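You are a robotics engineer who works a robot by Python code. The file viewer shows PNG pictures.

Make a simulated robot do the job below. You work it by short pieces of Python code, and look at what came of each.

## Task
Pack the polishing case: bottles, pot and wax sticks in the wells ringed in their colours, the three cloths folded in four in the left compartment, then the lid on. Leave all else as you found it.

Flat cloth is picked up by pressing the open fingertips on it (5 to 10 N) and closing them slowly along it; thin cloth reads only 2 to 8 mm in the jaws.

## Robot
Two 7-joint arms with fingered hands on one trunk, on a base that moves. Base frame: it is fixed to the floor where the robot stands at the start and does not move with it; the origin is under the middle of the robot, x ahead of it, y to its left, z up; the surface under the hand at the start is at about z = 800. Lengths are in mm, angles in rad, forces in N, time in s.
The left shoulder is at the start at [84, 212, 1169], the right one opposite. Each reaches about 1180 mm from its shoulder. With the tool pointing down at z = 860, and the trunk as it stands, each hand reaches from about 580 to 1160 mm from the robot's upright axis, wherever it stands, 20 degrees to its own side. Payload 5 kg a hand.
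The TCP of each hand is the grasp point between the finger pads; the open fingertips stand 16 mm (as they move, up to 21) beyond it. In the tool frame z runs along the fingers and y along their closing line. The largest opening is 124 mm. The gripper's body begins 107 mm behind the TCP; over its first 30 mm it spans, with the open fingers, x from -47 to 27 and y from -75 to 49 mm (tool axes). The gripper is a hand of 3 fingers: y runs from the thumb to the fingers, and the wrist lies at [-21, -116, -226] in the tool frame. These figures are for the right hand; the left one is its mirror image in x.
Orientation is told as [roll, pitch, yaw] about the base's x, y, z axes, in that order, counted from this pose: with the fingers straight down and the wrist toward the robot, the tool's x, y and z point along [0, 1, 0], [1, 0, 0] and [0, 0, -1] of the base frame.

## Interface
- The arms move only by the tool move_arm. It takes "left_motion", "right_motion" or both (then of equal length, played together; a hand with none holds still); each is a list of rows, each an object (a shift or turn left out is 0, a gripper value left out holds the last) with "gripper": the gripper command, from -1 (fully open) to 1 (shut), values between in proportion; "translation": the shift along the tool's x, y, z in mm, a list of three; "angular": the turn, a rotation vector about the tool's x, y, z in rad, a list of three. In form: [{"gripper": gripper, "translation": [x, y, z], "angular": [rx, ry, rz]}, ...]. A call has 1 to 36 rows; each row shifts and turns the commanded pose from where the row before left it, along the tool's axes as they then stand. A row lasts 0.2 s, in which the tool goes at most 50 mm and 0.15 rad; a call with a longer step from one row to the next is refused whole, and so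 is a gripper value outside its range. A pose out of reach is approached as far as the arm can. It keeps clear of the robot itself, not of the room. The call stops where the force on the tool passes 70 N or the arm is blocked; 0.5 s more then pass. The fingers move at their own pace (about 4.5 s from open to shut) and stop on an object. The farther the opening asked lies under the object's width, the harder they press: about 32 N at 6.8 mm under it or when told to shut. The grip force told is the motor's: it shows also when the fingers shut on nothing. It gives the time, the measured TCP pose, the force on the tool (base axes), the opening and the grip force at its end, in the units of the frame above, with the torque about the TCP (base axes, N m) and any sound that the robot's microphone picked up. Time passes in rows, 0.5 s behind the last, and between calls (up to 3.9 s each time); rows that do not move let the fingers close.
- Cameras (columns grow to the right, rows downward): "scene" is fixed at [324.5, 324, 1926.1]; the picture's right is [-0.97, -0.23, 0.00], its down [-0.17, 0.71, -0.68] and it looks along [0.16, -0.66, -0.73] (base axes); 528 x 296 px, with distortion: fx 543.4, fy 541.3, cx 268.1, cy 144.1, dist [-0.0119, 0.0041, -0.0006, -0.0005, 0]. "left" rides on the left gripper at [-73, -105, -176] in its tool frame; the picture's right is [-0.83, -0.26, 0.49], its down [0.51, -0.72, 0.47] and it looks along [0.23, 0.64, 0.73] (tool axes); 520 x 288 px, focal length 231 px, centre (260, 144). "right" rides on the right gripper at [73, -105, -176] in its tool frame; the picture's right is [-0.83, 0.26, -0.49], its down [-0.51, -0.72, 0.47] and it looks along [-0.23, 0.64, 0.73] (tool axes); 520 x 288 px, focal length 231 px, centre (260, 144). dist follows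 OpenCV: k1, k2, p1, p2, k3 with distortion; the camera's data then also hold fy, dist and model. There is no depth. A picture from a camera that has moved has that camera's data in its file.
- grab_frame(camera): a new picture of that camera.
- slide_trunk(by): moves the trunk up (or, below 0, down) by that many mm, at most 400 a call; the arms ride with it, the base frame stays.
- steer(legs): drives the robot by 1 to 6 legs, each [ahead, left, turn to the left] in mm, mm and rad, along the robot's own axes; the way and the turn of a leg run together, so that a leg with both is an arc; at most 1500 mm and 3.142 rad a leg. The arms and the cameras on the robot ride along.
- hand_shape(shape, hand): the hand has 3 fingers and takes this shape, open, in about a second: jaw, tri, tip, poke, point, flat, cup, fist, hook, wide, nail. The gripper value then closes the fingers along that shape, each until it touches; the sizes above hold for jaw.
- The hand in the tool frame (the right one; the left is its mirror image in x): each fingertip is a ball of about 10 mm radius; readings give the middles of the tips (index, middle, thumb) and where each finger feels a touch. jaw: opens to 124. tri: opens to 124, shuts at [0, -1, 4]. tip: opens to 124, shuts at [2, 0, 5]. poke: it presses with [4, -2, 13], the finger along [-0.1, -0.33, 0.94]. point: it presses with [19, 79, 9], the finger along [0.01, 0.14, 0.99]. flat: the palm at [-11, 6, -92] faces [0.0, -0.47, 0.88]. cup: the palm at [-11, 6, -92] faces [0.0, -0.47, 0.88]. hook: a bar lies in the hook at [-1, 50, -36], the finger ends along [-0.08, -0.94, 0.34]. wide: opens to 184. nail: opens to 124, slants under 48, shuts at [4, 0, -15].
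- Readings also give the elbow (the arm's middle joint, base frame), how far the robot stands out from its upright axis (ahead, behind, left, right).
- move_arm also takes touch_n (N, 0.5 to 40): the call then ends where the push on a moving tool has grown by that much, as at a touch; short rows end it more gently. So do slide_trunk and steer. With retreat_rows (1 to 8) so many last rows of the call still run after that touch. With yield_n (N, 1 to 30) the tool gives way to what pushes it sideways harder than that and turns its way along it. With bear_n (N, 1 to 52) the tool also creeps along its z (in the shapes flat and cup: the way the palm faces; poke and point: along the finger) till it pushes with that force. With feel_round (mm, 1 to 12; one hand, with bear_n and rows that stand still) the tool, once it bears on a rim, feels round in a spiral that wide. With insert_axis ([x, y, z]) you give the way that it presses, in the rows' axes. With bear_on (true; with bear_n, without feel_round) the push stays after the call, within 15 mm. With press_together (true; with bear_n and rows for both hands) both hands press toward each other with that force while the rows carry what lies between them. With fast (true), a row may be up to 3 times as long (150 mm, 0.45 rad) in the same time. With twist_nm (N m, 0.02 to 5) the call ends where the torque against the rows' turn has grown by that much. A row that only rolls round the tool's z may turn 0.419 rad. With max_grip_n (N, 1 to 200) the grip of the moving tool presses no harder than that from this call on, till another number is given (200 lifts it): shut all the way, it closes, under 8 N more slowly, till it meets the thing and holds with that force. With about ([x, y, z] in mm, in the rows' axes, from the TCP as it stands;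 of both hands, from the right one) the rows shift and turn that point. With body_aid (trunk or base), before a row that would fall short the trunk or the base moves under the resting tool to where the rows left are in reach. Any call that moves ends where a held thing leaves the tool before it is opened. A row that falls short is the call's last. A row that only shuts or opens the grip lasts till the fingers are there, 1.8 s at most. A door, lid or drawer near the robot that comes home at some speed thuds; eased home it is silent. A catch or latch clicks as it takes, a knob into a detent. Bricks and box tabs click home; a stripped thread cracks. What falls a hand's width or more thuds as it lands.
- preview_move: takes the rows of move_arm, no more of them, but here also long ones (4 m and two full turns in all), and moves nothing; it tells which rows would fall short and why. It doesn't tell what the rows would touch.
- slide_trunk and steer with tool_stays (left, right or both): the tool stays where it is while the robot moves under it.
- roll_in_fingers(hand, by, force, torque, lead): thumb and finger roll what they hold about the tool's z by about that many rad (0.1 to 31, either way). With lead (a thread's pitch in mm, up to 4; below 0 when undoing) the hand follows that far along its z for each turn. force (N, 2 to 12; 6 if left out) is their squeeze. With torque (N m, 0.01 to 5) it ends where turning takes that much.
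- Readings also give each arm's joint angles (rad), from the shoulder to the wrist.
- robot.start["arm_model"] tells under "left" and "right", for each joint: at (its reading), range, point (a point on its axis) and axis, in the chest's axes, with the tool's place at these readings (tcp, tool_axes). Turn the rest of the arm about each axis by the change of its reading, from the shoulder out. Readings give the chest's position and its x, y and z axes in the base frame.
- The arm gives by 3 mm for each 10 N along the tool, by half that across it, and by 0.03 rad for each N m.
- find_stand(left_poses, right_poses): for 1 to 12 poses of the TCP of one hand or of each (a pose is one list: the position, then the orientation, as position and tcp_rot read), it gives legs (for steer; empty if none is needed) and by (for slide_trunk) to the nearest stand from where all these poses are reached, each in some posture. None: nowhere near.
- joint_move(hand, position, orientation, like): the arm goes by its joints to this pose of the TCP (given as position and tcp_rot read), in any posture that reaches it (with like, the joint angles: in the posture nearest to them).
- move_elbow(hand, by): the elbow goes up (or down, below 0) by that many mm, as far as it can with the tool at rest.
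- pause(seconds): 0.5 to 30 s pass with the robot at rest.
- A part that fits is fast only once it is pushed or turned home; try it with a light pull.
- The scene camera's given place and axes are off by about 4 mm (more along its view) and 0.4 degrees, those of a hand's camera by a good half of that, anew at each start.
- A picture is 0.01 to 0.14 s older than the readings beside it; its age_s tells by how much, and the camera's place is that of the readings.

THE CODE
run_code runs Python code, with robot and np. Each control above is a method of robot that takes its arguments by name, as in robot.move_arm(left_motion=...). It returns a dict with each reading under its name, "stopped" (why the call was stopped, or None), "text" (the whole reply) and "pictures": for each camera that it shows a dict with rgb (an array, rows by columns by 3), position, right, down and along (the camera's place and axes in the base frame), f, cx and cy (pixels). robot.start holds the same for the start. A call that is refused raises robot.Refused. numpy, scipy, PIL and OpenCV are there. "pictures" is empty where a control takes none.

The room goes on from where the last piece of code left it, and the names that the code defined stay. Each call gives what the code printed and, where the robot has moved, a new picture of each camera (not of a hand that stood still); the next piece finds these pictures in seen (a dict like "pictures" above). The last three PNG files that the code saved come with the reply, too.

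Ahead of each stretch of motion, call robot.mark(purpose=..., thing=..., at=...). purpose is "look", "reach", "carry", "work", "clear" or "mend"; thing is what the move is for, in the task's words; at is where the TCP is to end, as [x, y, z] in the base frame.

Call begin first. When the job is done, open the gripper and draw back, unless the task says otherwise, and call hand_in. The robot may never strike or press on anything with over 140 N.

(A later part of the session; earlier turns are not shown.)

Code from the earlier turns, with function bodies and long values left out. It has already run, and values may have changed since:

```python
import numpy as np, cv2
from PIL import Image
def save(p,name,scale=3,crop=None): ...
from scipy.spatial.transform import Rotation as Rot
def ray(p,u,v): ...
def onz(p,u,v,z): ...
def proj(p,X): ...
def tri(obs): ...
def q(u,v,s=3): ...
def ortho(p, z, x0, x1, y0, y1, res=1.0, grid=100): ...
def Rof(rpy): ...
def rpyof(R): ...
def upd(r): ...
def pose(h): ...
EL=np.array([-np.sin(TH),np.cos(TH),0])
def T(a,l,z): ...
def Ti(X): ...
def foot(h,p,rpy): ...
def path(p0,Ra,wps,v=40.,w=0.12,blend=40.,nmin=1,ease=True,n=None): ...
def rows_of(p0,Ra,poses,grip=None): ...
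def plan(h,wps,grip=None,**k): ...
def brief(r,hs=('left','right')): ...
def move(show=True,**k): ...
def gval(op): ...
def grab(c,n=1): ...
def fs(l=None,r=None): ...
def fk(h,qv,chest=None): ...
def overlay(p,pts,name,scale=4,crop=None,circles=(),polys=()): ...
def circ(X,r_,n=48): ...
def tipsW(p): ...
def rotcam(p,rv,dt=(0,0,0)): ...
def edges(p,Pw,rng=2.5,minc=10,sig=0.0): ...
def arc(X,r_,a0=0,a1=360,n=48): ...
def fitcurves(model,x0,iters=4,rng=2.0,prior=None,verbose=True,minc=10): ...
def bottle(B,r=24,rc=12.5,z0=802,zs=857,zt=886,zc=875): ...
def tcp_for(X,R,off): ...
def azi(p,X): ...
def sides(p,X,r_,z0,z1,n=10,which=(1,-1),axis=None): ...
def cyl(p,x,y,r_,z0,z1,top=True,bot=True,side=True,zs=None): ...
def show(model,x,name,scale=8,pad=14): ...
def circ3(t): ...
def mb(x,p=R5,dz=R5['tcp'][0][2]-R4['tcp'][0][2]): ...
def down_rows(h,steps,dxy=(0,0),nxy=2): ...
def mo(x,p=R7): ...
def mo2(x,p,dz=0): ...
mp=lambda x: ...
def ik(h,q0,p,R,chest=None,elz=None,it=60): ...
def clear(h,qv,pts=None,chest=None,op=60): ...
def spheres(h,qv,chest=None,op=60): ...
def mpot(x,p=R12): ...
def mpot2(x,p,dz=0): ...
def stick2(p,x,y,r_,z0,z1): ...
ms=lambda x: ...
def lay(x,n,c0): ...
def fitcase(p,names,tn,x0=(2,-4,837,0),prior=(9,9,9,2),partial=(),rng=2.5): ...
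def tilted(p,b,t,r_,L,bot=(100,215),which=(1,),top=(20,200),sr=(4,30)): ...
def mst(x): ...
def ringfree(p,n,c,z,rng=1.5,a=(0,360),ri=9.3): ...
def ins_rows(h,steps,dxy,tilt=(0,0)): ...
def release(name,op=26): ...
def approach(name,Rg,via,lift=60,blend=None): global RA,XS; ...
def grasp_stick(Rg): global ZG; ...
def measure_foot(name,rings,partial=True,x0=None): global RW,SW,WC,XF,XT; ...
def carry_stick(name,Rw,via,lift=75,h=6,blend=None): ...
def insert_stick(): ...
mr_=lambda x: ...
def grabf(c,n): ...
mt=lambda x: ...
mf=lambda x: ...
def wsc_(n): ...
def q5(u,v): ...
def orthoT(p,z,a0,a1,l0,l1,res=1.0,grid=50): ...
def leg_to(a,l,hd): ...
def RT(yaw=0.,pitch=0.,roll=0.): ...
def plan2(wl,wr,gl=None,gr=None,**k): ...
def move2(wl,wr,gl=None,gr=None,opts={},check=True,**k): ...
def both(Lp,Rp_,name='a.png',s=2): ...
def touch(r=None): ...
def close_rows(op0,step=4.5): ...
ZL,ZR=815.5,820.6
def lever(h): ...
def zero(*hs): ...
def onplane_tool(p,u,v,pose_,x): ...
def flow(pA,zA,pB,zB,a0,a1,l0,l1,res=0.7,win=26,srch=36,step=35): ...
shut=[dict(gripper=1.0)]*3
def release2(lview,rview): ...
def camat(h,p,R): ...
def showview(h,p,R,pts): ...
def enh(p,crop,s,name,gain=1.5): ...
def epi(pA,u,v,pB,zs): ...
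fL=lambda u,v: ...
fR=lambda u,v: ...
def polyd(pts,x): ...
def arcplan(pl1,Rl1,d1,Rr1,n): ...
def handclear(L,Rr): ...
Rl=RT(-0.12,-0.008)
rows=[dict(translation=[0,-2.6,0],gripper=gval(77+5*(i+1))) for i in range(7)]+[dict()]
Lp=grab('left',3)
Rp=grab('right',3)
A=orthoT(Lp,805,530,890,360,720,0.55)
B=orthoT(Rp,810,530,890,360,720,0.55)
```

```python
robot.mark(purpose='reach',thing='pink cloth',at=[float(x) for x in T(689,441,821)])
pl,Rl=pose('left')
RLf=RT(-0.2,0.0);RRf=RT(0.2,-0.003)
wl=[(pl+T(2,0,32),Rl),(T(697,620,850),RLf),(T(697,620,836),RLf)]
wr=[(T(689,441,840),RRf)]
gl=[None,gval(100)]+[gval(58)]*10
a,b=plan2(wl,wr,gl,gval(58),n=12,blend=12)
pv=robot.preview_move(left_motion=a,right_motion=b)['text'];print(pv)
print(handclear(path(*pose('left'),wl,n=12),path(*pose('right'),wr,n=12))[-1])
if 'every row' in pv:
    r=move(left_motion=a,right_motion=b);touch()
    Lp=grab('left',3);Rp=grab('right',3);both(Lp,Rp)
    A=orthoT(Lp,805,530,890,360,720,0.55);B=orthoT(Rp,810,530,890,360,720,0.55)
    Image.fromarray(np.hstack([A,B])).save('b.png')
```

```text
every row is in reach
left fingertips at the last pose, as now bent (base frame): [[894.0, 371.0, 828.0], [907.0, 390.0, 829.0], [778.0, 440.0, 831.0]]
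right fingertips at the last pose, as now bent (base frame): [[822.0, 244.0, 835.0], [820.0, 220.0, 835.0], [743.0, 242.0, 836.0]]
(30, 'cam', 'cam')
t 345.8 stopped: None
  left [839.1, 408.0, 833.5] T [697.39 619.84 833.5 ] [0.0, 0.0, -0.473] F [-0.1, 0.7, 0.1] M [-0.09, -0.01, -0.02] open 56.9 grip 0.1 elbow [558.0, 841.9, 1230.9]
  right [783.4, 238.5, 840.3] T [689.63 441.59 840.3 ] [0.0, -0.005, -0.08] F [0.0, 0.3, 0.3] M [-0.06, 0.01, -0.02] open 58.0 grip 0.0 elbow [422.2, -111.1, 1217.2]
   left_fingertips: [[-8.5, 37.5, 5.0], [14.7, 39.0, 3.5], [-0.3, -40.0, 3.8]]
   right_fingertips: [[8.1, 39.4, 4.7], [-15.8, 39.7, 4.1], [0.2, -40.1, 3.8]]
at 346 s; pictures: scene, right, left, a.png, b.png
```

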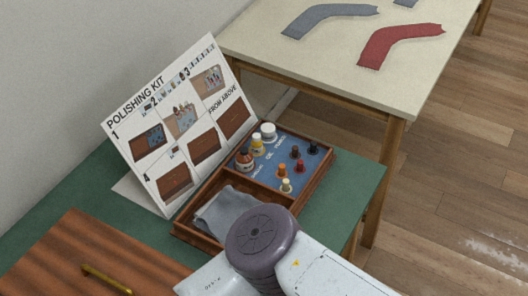

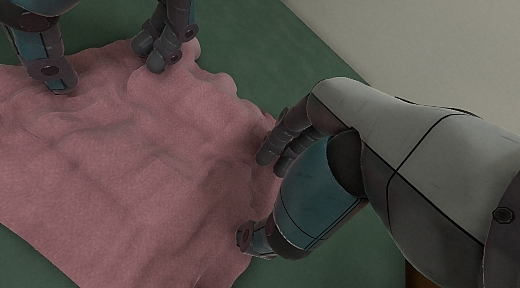

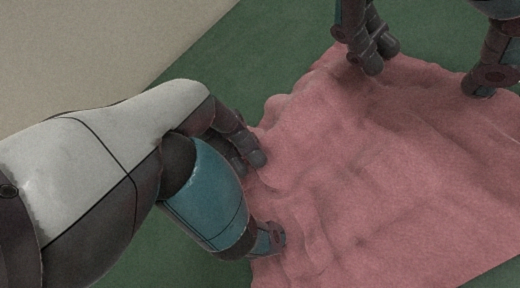

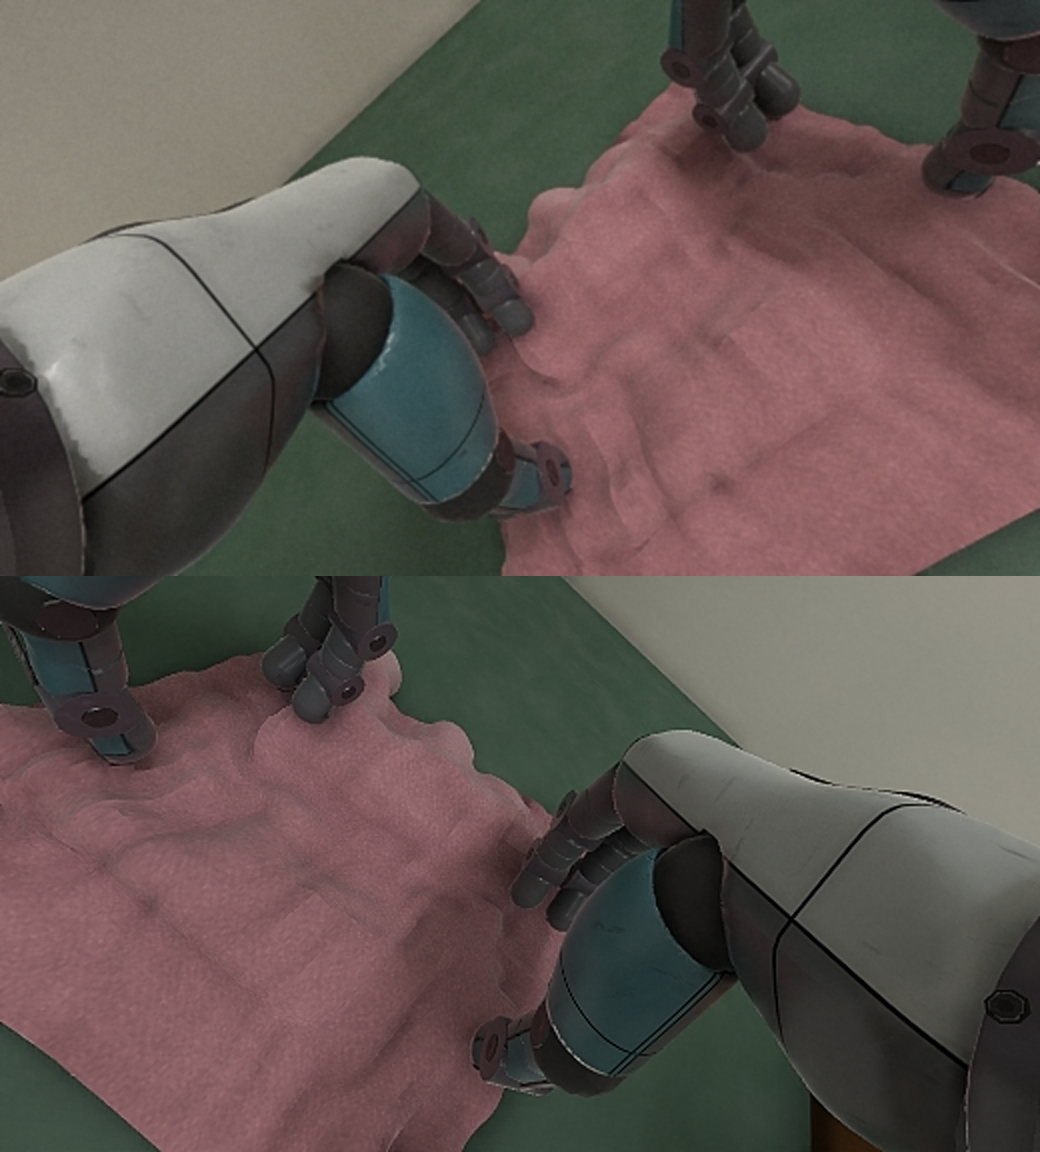

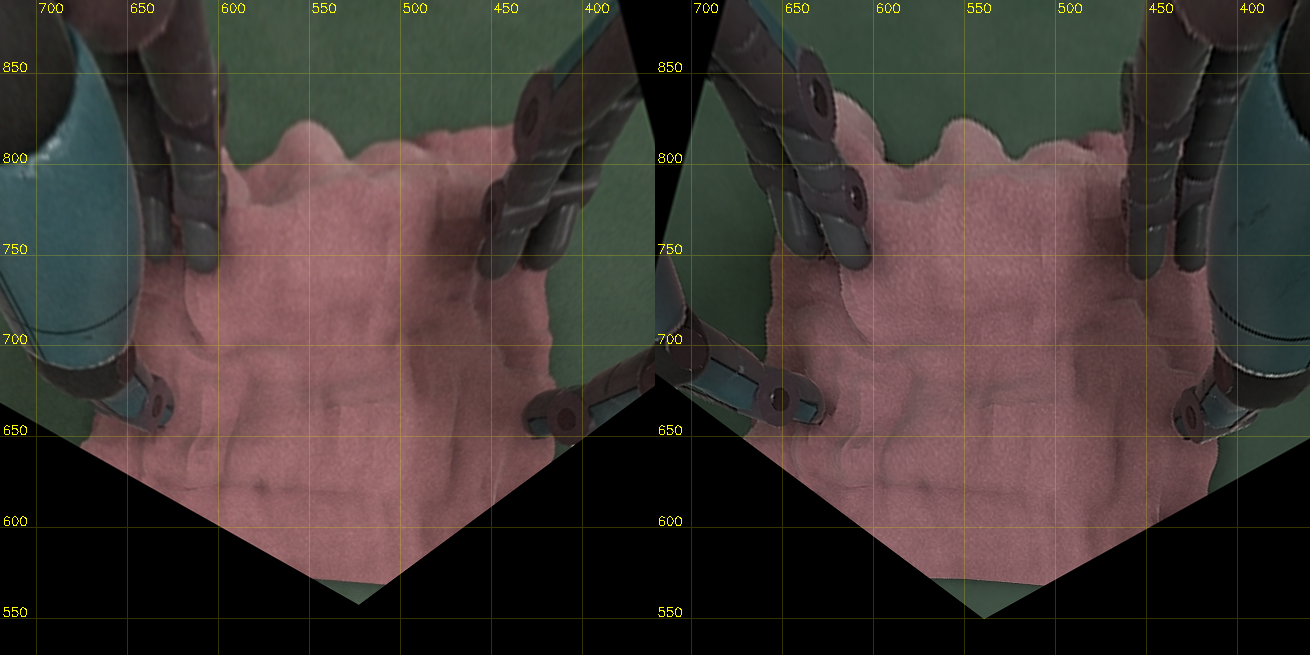

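```python
robot.mark(purpose='work',thing='pink cloth',at=[float(x) for x in T(689,442,821)])
r=move2([(T(697,625,824.5),RLf)],[(T(689,442,829.5),RRf)],gval(58),gval(58),n=2,ease=False)
zero('left','right')
r=move(left_motion=[dict()]*6,right_motion=[dict()]*6,bear_n=7);print(lever('left'),lever('right'));touch()
```

```text
t 346.7 stopped: None
  left [839.5, 413.4, 823.8] T [696.31 625.15 823.8 ] [0.0, 0.0, -0.473] F [-0.3, 0.7, -0.3] M [-0.15, -0.08, -0.02] open 56.9 grip 0.0 elbow [556.0, 842.9, 1227.0]
  right [782.4, 239.1, 828.7] T [688.51 441.9  828.7 ] [0.0, -0.005, -0.072] F [0.1, 0.6, 0.0] M [-0.09, 0.01, -0.04] open 58.0 grip 0.1 elbow [420.0, -109.0, 1210.1]
t 348.4 stopped: None
  left [839.0, 413.0, 815.9] T [695.94 624.63 815.9 ] [-0.004, -0.005, -0.473] F [-0.2, 1.2, 9.7] M [-0.24, -0.23, 0.01] open 58.0 grip 0.0 elbow [555.1, 842.1, 1222.0]
  right [781.5, 239.8, 820.3] T [687.45 442.33 820.3 ] [0.002, -0.004, -0.073] F [-0.2, -0.2, 10.6] M [-0.04, -0.09, -0.06] open 58.8 grip 0.1 elbow [418.9, -106.0, 1204.1]
[-1.84 17.59 10.  ] [ 6.51  9.35 10.6 ]
   left_fingertips: [[-7.6, 38.6, 5.1], [14.7, 39.0, 3.5], [-0.3, -40.0, 3.8]]
   right_fingertips: [[8.1, 39.4, 4.7], [-15.8, 39.7, 4.1], [0.2, -40.1, 3.8]]
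at 349 s; pictures: scene, right, left
```

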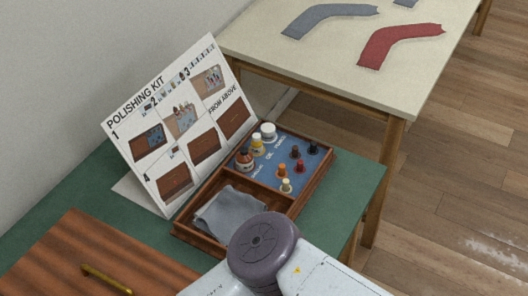

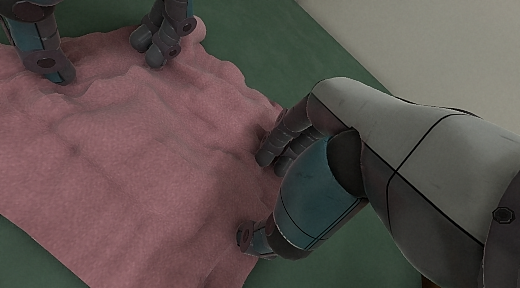

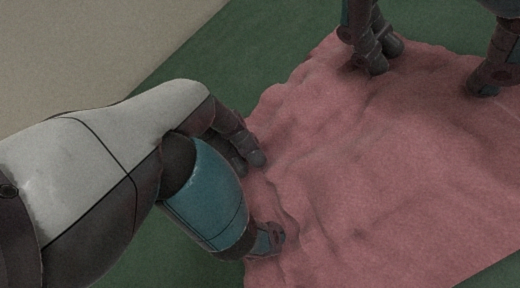

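```python
r=move(left_motion=[dict(angular=[-0.004,0,0]),dict()]+shut,right_motion=[dict(angular=[-0.002,0,0]),dict()]+shut,bear_n=7);touch()
Lp=grab('left',3);Rp=grab('right',3);both(Lp,Rp)
A=orthoT(Lp,805,530,890,360,720,0.55);B=orthoT(Rp,810,530,890,360,720,0.55)
Image.fromarray(np.hstack([A,B])).save('b.png')
```

```text
t 352.3 stopped: None
  left [839.5, 412.4, 816.7] T [696.58 624.18 816.7 ] [-0.005, -0.005, -0.475] F [-0.2, -0.3, 6.7] M [-0.15, -0.05, -0.02] open 0.0 grip 31.2 elbow [555.1, 842.1, 1222.0]
  right [781.6, 240.6, 821.2] T [687.33 443.12 821.2 ] [0.002, -0.003, -0.072] F [0.2, 1.7, 7.5] M [-0.07, 0.21, -0.06] open 0.0 grip 32.3 elbow [418.9, -106.0, 1204.1]
   left_fingertips: [[-7.7, 8.2, 5.8], [17.6, -0.3, 2.9], [0.2, -10.0, 3.8]]
   right_fingertips: [[9.5, 3.4, 5.1], [-15.9, 2.6, 4.9], [-1.1, -12.5, 4.7]]
   right_touch: [-, -, [3.9, -17.8, 17.0]]
at 352 s; pictures: scene, right, left, a.png, b.png
```

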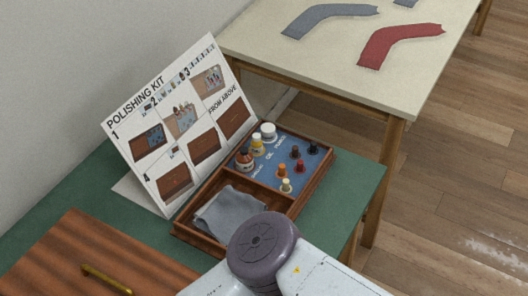

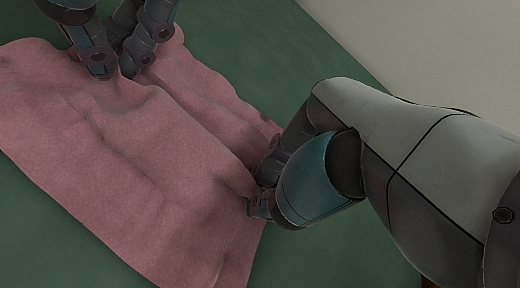

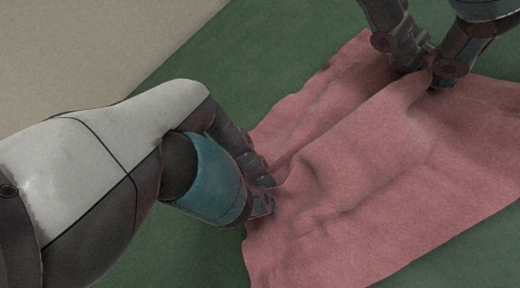

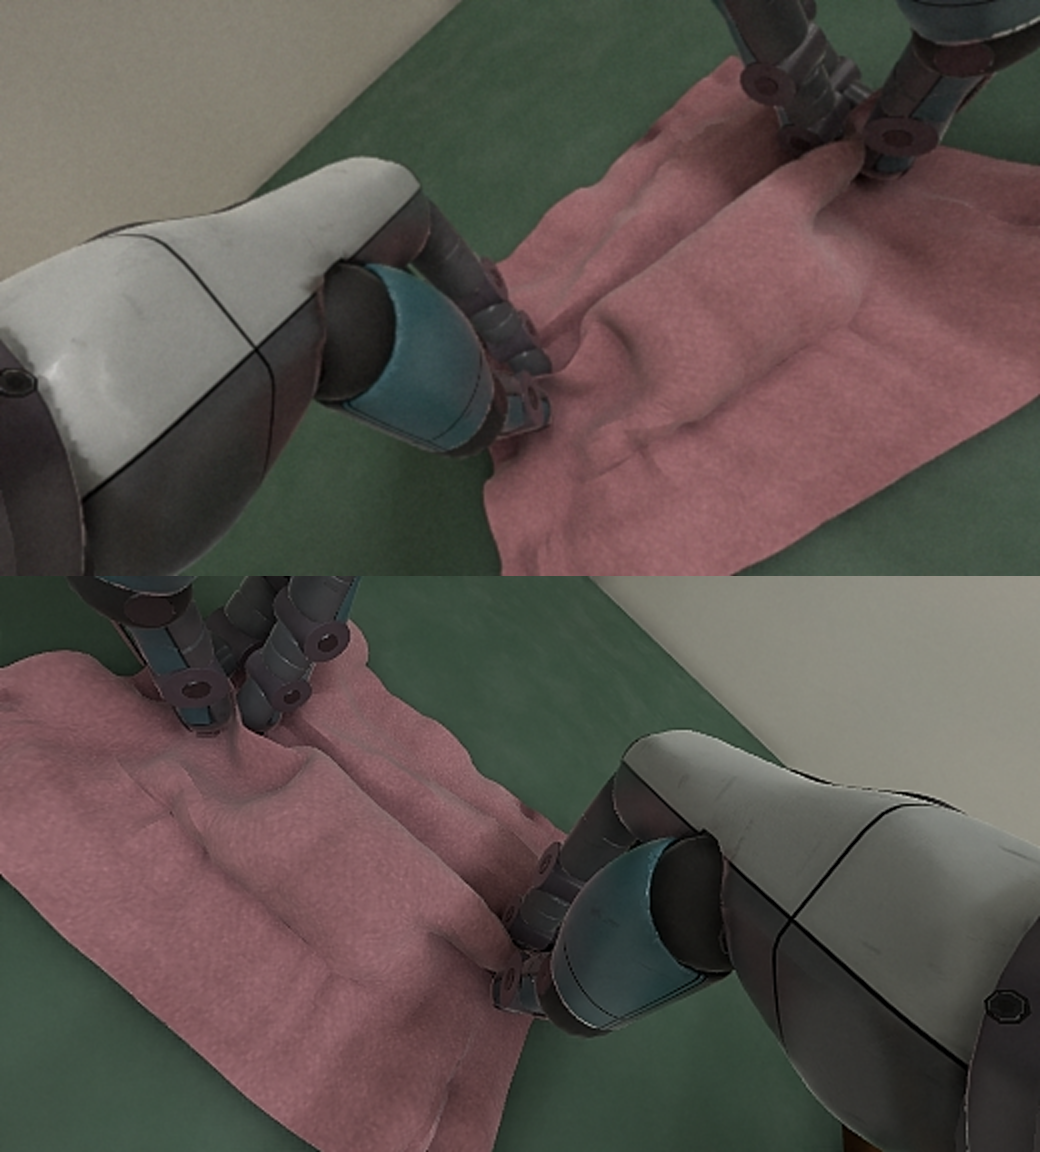

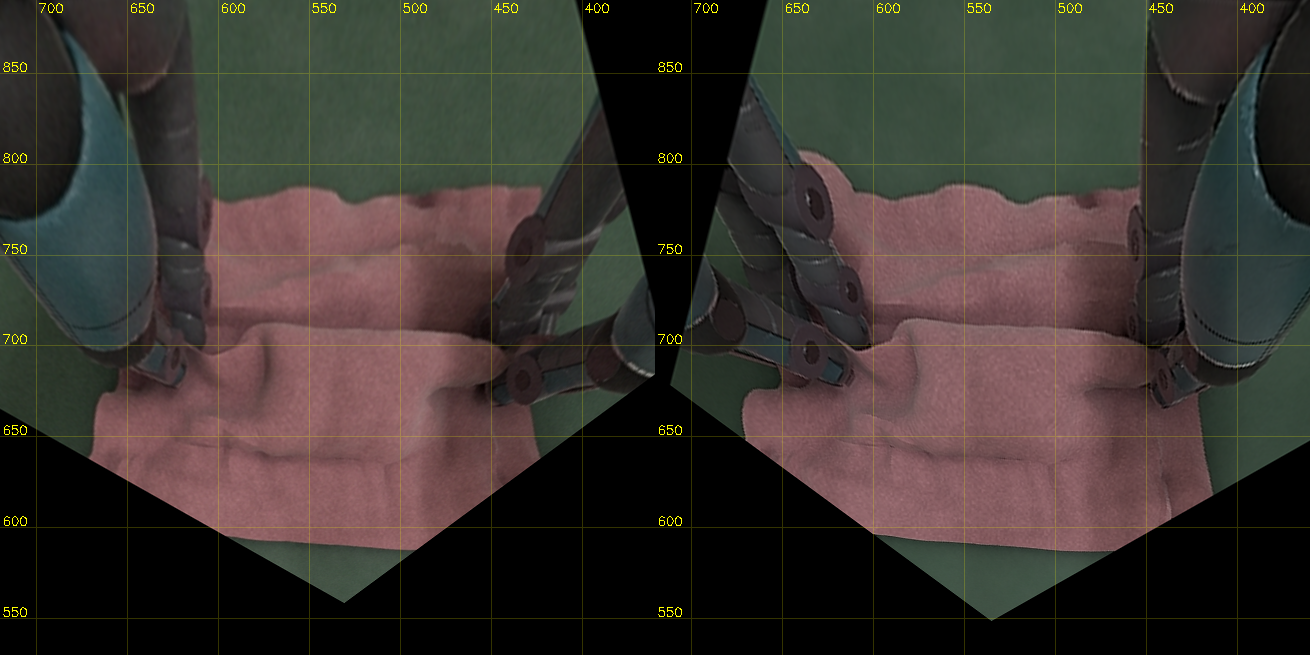

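```python
pl,Rl=pose('left');pr,Rr1=pose('right')
robot.mark(purpose='work',thing='pink cloth',at=[float(x) for x in T(600,443,965)])
wl=[(T(695,625,880),RLf),(T(670,626,945),RLf),(T(600,627,962),RLf)]
wr=[(T(688,443,885),RRf),(T(668,443,950),RRf),(T(600,443,967),RRf)]
r=move2(wl,wr,1.0,1.0,v=16,blend=30);touch()
Lp=grab('left',2);Rp=grab('right',2);both(Lp,Rp)
```

```text
t 355.8 stopped: None
  left [747.8, 441.5, 958.1] T [600.43 627.38 958.1 ] [0.003, 0.002, -0.473] F [0.1, 0.1, -0.3] M [-0.05, -0.01, 0.0] open 0.0 grip 31.9 elbow [512.1, 918.9, 1289.1]
  right [697.4, 262.8, 963.2] T [600.27 441.71 963.2 ] [-0.002, -0.007, -0.072] F [0.2, 0.3, 0.1] M [-0.05, 0.04, -0.02] open 0.0 grip 32.2 elbow [408.0, -150.0, 1271.0]
   left_fingertips: [[-7.7, 8.2, 5.8], [17.6, -0.3, 2.9], [0.2, -10.0, 3.8]]
   right_fingertips: [[9.5, 3.4, 5.1], [-15.9, 2.6, 4.9], [-1.1, -12.5, 4.7]]
at 357 s; pictures: scene, right, left, a.png
```

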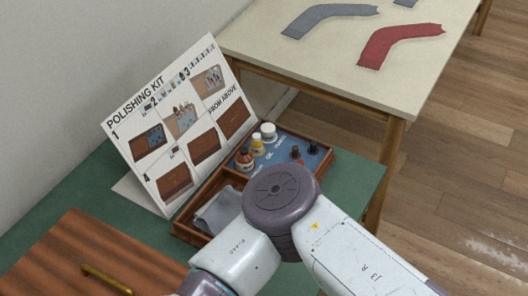

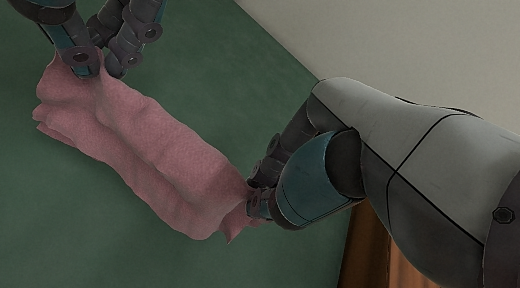

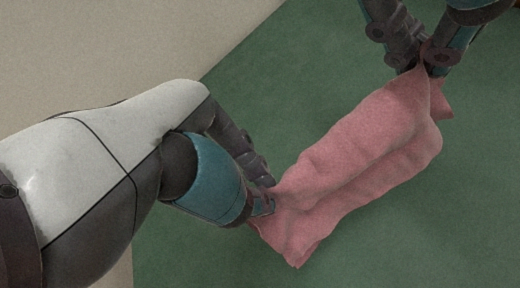

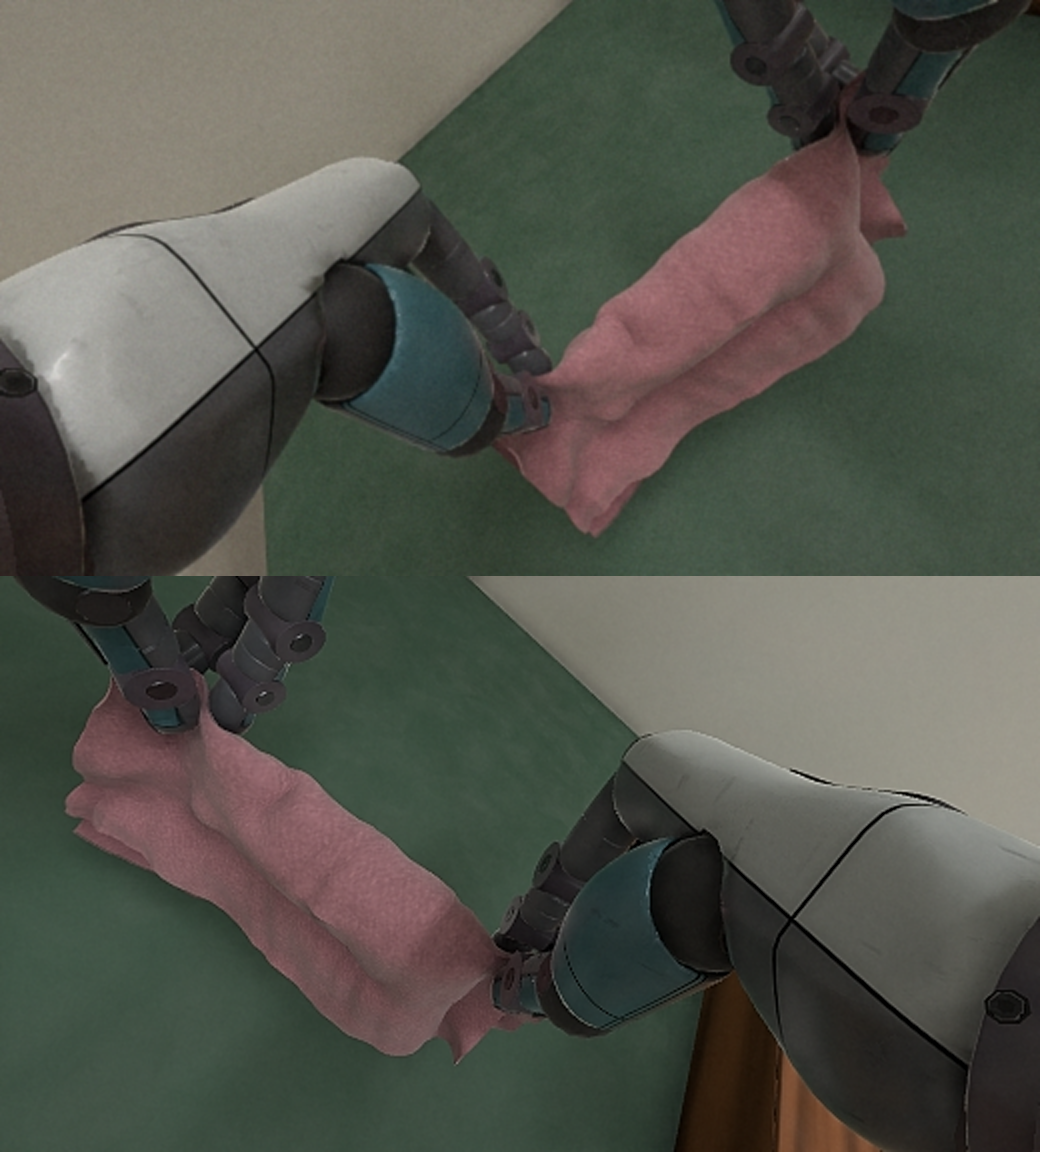

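```python
def tilt(R,p): return Rot.from_rotvec(EL*p).as_matrix()@R
robot.mark(purpose='work',thing='pink cloth',at=[float(x) for x in T(782,442,829)])
wl=[(T(612,627,ZL+120),RLf),(T(715,627,ZL+36),tilt(RLf,0.2)),(T(782,627,ZL+9),tilt(RLf,0.3))]
wr=[(T(612,442,ZR+120),RRf),(T(715,442,ZR+36),tilt(RRf,0.2)),(T(782,442,ZR+9),tilt(RRf,0.3))]
r=move2(wl,wr,1.0,1.0,v=16,blend=[12,30]);touch()
Lp=grab('left',2);Rp=grab('right',2);both(Lp,Rp)
A=orthoT(Lp,805,530,890,360,720,0.55);B=orthoT(Rp,810,530,890,360,720,0.55)
Image.fromarray(np.hstack([A,B])).save('b.png')
```

```text
t 360.4 stopped: None
  left [921.7, 391.6, 823.6] T [781.35 626.4  823.6 ] [-0.063, 0.293, -0.485] F [0.1, 0.8, -0.4] M [-0.18, 0.01, -0.01] open 0.0 grip 32.3 elbow [612.0, 741.9, 1232.9]
  right [872.4, 213.7, 829.1] T [782.02 441.8  829.1 ] [0.065, 0.295, -0.063] F [0.4, -0.3, 0.2] M [0.04, 0.04, 0.01] open 0.0 grip 31.9 elbow [469.0, -41.0, 1221.0]
   left_fingertips: [[-7.7, 8.2, 5.8], [17.6, -0.3, 2.9], [0.2, -10.0, 3.8]]
   right_fingertips: [[7.2, 5.1, 4.8], [-13.5, 2.6, 5.3], [-0.8, -12.5, 5.2]]
at 361 s; pictures: scene, right, left, a.png, b.png
```

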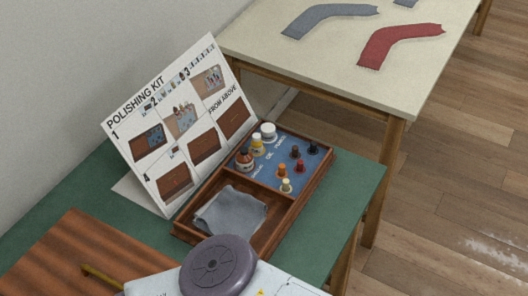

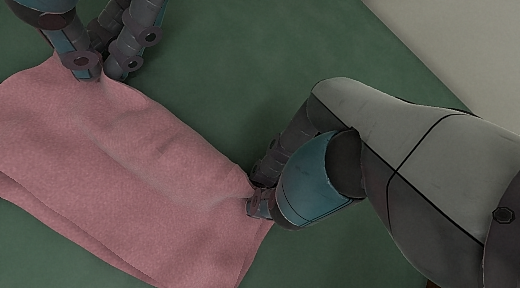

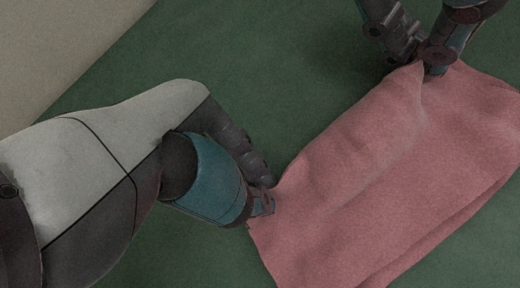

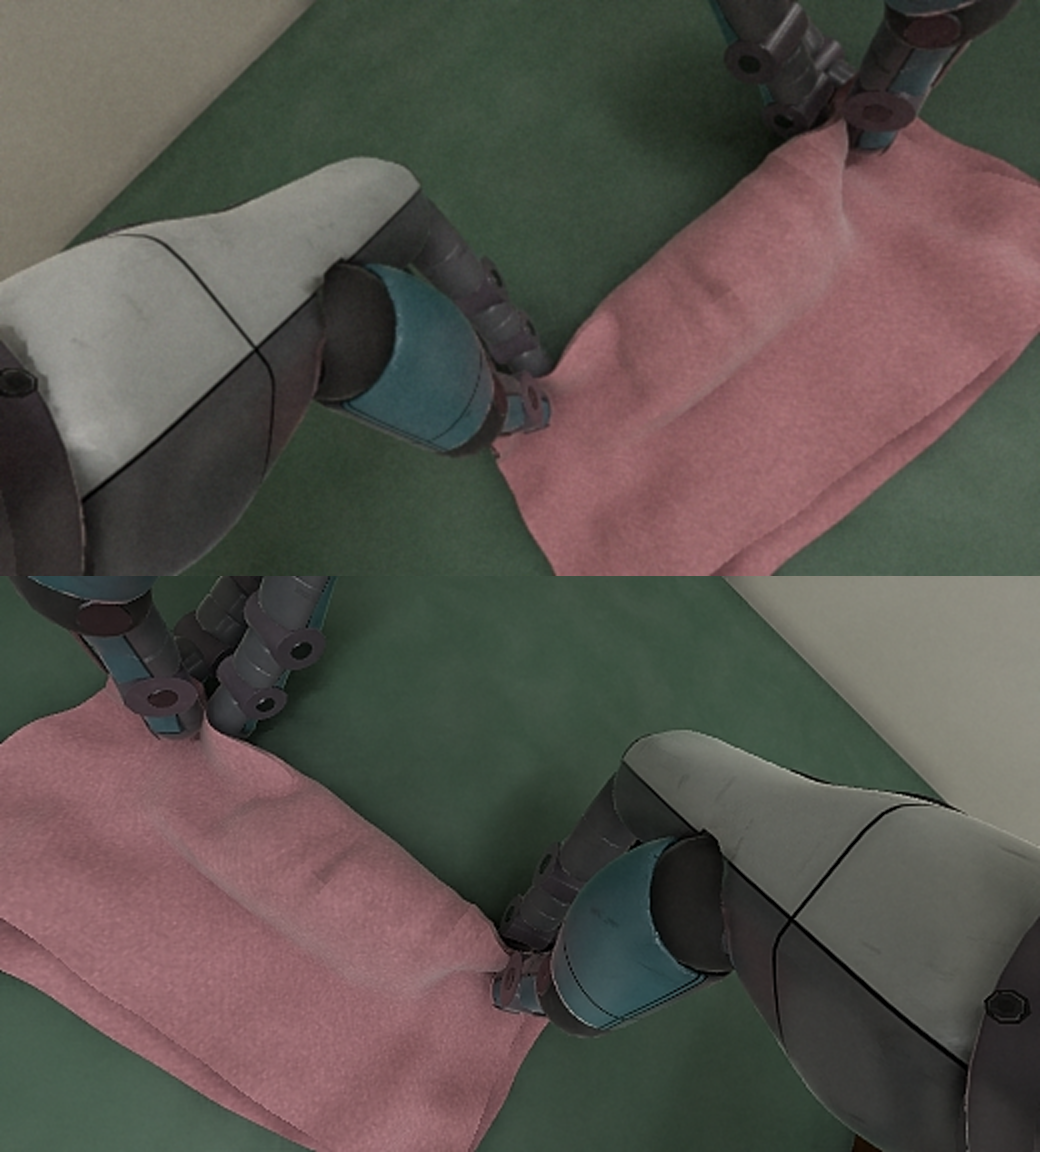

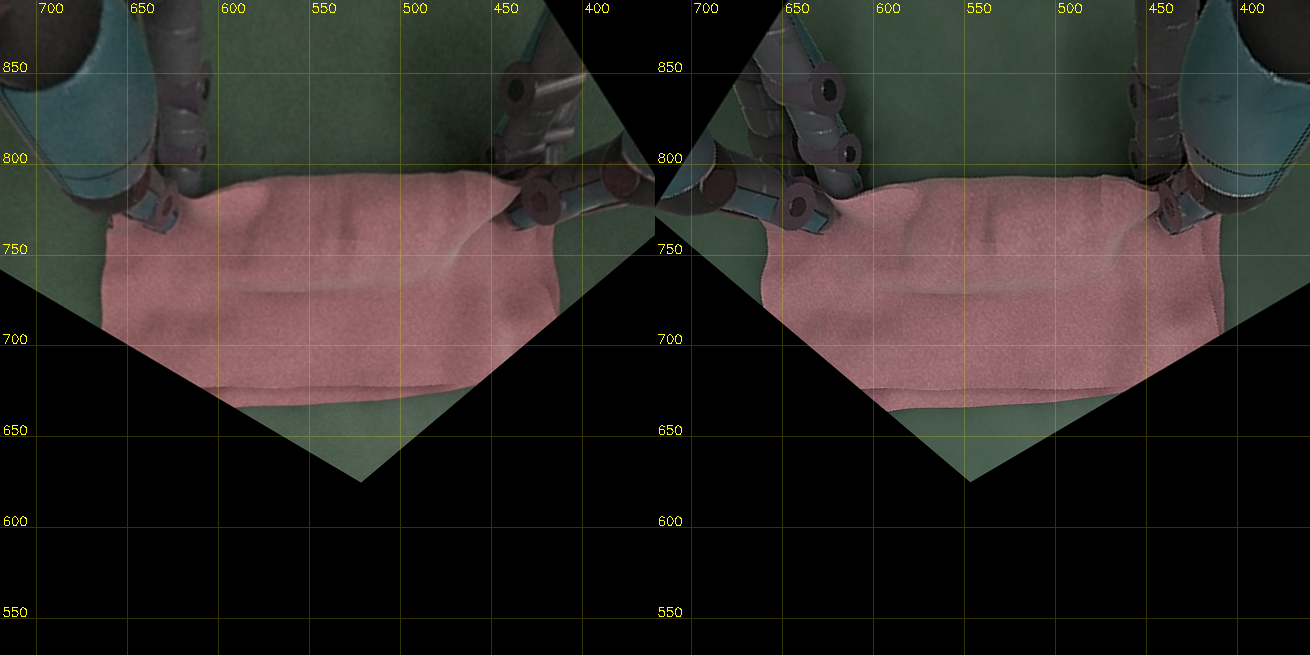

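```python
robot.mark(purpose='clear',thing='pink cloth',at=[float(x) for x in T(735,525,900)])
pl,Rl=pose('left');pr,Rr1=pose('right')
gl=[gval(14),gval(22),gval(30),gval(34),gval(36)]
move2([(pl+T(4,0,7),Rl)],[(pr+T(4,0,7),Rr1)],gl,gl,n=5,ease=False)
pl,Rl=pose('left');pr,Rr1=pose('right')
wl=[(pl+T(40,0,22),Rl),(pl+T(30,25,90),RT(-0.25,0.2)),(T(700,725,991),RT(-0.3,0.1))]
wr=[(pr+T(40,0,22),Rr1),(pr+T(25,0,85),RT(0.45,0.2)),(T(738,520,895),RT(np.pi/2,0))]
n=18
L_=path(pl,Rl,wl,n=n,blend=20);R_=path(pr,Rr1,wr,n=n,blend=20,v=20)
print(handclear(L_,R_))
a=rows_of(pl,Rl,L_,gval(60));b=rows_of(pr,Rr1,R_,gval(60))
print(max(np.linalg.norm(x['angular']) for x in b));pv=robot.preview_move(left_motion=a,right_motion=b)['text'];print(pv)
if 'every row' in pv and min(handclear(L_,R_))[0]>8:
    move(left_motion=a,right_motion=b)
    Lp=grab('left',3);Rp=grab('right',3);both(Lp,Rp)
    A=orthoT(Lp,804,600,890,360,720,0.55);B=orthoT(Rp,809,600,890,360,720,0.55)
    Image.fromarray(np.hstack([A,B])).save('b.png')
```

```text
t 362.1 stopped: None
  left [926.5, 391.3, 831.3] T [786.05 627.41 831.3 ] [-0.061, 0.293, -0.485] F [0.4, 0.7, -0.5] M [-0.15, 0.06, -0.03] open 31.3 grip 0.0 elbow [614.9, 740.9, 1239.0]
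  right [876.2, 212.9, 835.9] T [785.9  442.06 835.9 ] [0.065, 0.295, -0.063] F [0.1, 0.2, 0.1] M [-0.03, 0.0, -0.01] open 31.1 grip 0.0 elbow [471.9, -41.0, 1227.9]
[(37, 'cam', 'cam'), (37, 'cam', 'cam'), (38, 'cam', 'cam'), (43, 'cam', 'cam'), (51, 'cam', 'cam'), (61, 'cam', 'cam'), (70, 'cam', 'cam'), (83, 'cam', 'cam'), (98, 'cam', 'cam'), (114, 'cam', 'cam'), (117, 'palm2', 'palm2'), (119, 'palm2', 'palm2'), (121, 'palm2', 'palm2'), (125, 'knuckle', 'palm2'), (127, 'knuckle', 'palm2'), (129, 'knuckle', 'palm2'), (131, 'knuckle', 'palm2'), (133, 'knuckle', 'palm2')]
0.10837899399114273
every row is in reach
left fingertips at the last pose, as now bent (base frame): [[889.0, 487.0, 983.0], [901.0, 507.0, 983.0], [847.0, 524.0, 991.0]]
right fingertips at the last pose, as now bent (base frame): [[851.0, 329.0, 891.0], [874.0, 323.0, 891.0], [844.0, 273.0, 893.0]]
t 366.4 stopped: None
  left [870.5, 509.1, 991.2] T [700.26 725.66 991.2 ] [0.0, 0.103, -0.571] F [0.2, 0.7, -0.3] M [-0.11, 0.02, -0.04] open 58.8 grip 0.1 elbow [528.0, 910.2, 1319.9]
  right [851.6, 300.9, 895.5] T [738.4  520.12 895.5 ] [-0.004, 0.002, 1.293] F [0.0, 0.2, 0.6] M [-0.09, 0.0, 0.0] open 58.6 grip 0.0 elbow [466.0, -38.0, 1207.1]
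at 366 s; pictures: scene, right, left, a.png, b.png
```

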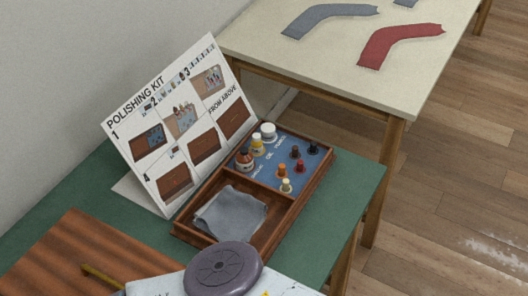

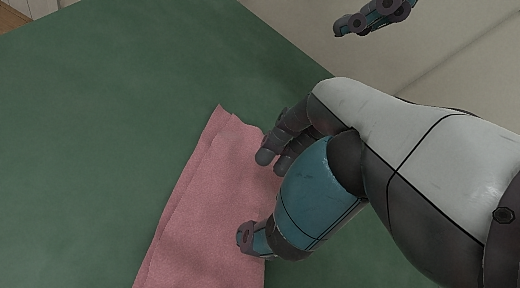

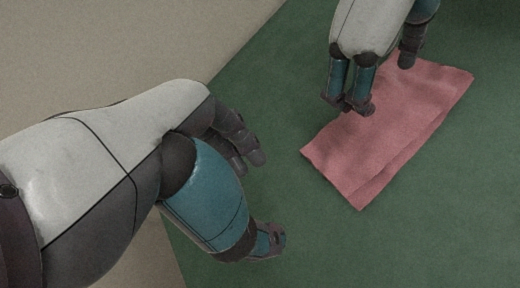

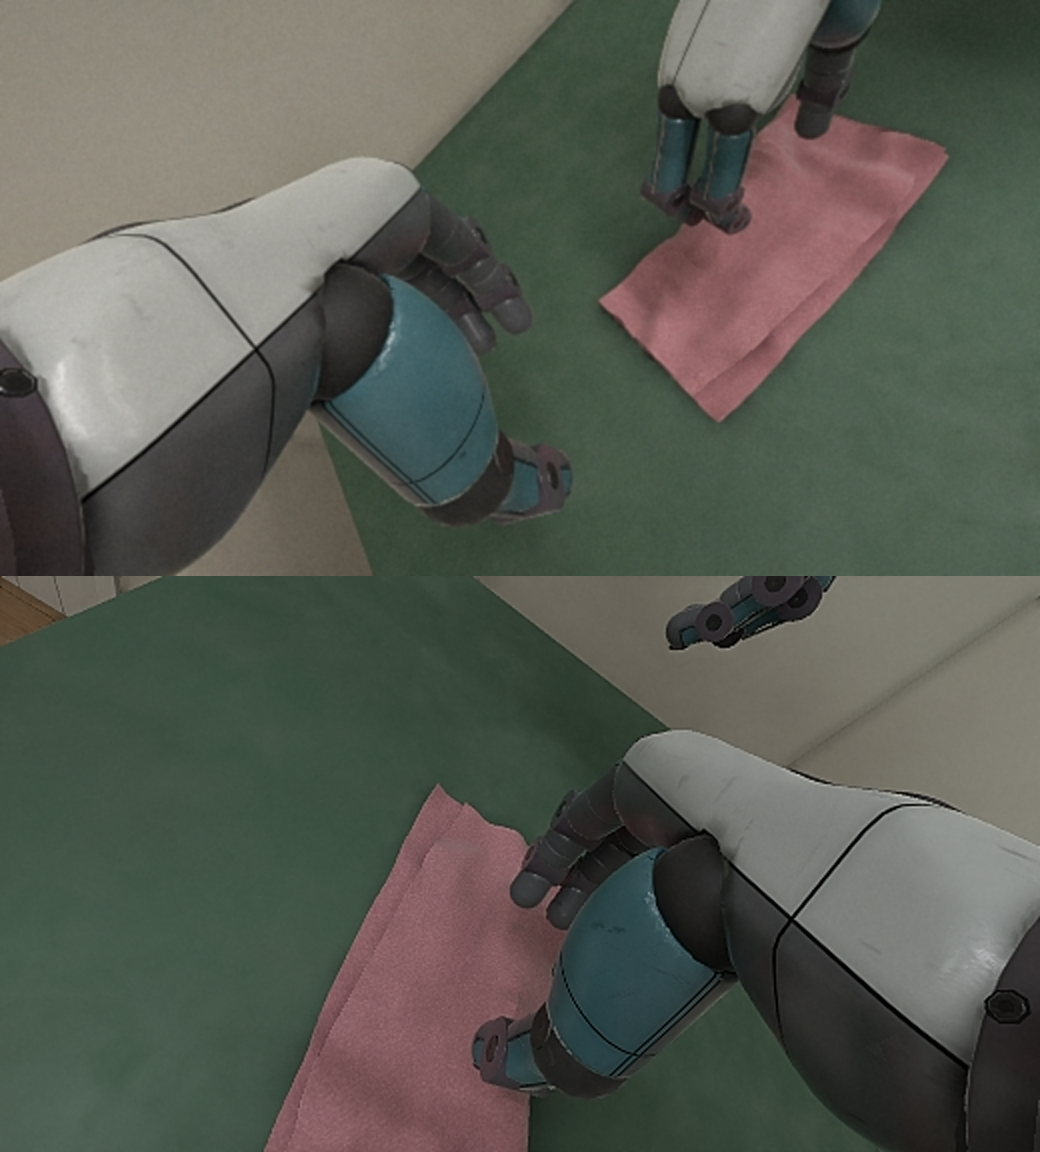

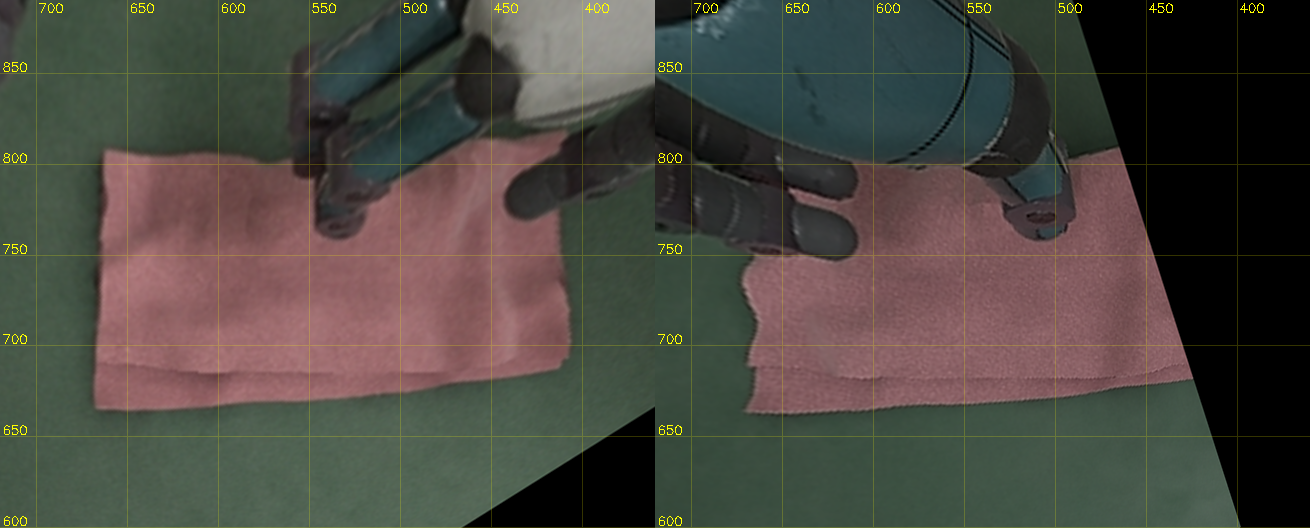

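```python
R2=RT(np.pi/2+0.02,-0.007)
robot.mark(purpose='reach',thing='pink cloth',at=[float(x) for x in T(743,534.5,821)])
r=move(right_motion=plan('right',[(T(743,534.5,850),R2),(T(743,534.5,830),R2)],gval(60),v=18,blend=15));zero('right')
robot.mark(purpose='work',thing='pink cloth',at=[float(x) for x in T(743,534.5,821)])
r=move(right_motion=[dict()]*6,bear_n=7);print(lever('right'));touch()
```

```text
t 368.2 stopped: None
  right [859.3, 313.5, 830.1] T [742.41 534.33 830.1 ] [0.005, -0.007, 1.316] F [0.2, 0.4, 0.4] M [-0.1, 0.02, 0.02] open 58.6 grip 0.0 elbow [468.8, 4.0, 1174.0]
t 369.5 stopped: None
  right [859.7, 314.1, 820.5] T [742.63 535.02 820.5 ] [0.003, -0.012, 1.316] F [-0.2, -0.4, 8.0] M [0.0, -0.04, 0.03] open 58.8 grip 0.1 elbow [468.2, 10.0, 1167.1]
[-4.71 16.25  7.61]
   left_fingertips: [[-7.5, 39.0, 4.8], [15.0, 40.7, 5.2], [0.0, -40.9, 2.7]]
   right_fingertips: [[8.0, 38.7, 4.0], [-16.4, 39.4, 4.0], [-0.6, -41.1, 3.0]]
at 370 s; pictures: scene, right
```

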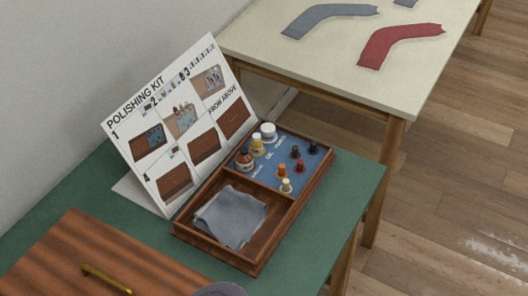

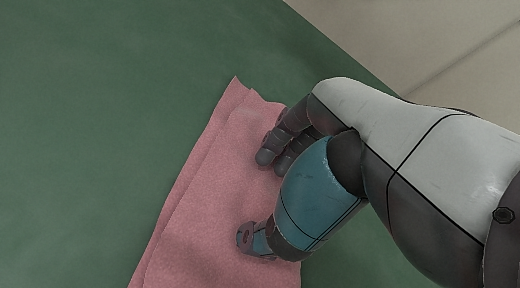

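```python
r=move(right_motion=[dict(angular=[-0.003,0,0]),dict()]+shut,bear_n=7);touch()
Lp=grab('left',3);Rp=grab('right',3);both(Lp,Rp)
A=orthoT(Lp,804,600,890,360,720,0.55);B=orthoT(Rp,809,600,890,360,720,0.55)
Image.fromarray(np.hstack([A,B])).save('b.png')
```

```text
t 373.1 stopped: None
  right [860.2, 313.7, 821.2] T [743.22 534.77 821.2 ] [0.002, -0.012, 1.314] F [0.1, -0.6, 6.6] M [-0.07, 0.03, -0.01] open 0.0 grip 31.4 elbow [468.0, 9.0, 1167.0]
   left_fingertips: [[-7.5, 39.0, 4.8], [15.0, 40.7, 5.2], [0.0, -40.9, 2.7]]
   right_fingertips: [[8.8, 5.3, 5.8], [-15.8, 2.2, 3.3], [-0.5, -13.9, 4.0]]
at 373 s; pictures: scene, right, a.png, b.png
```

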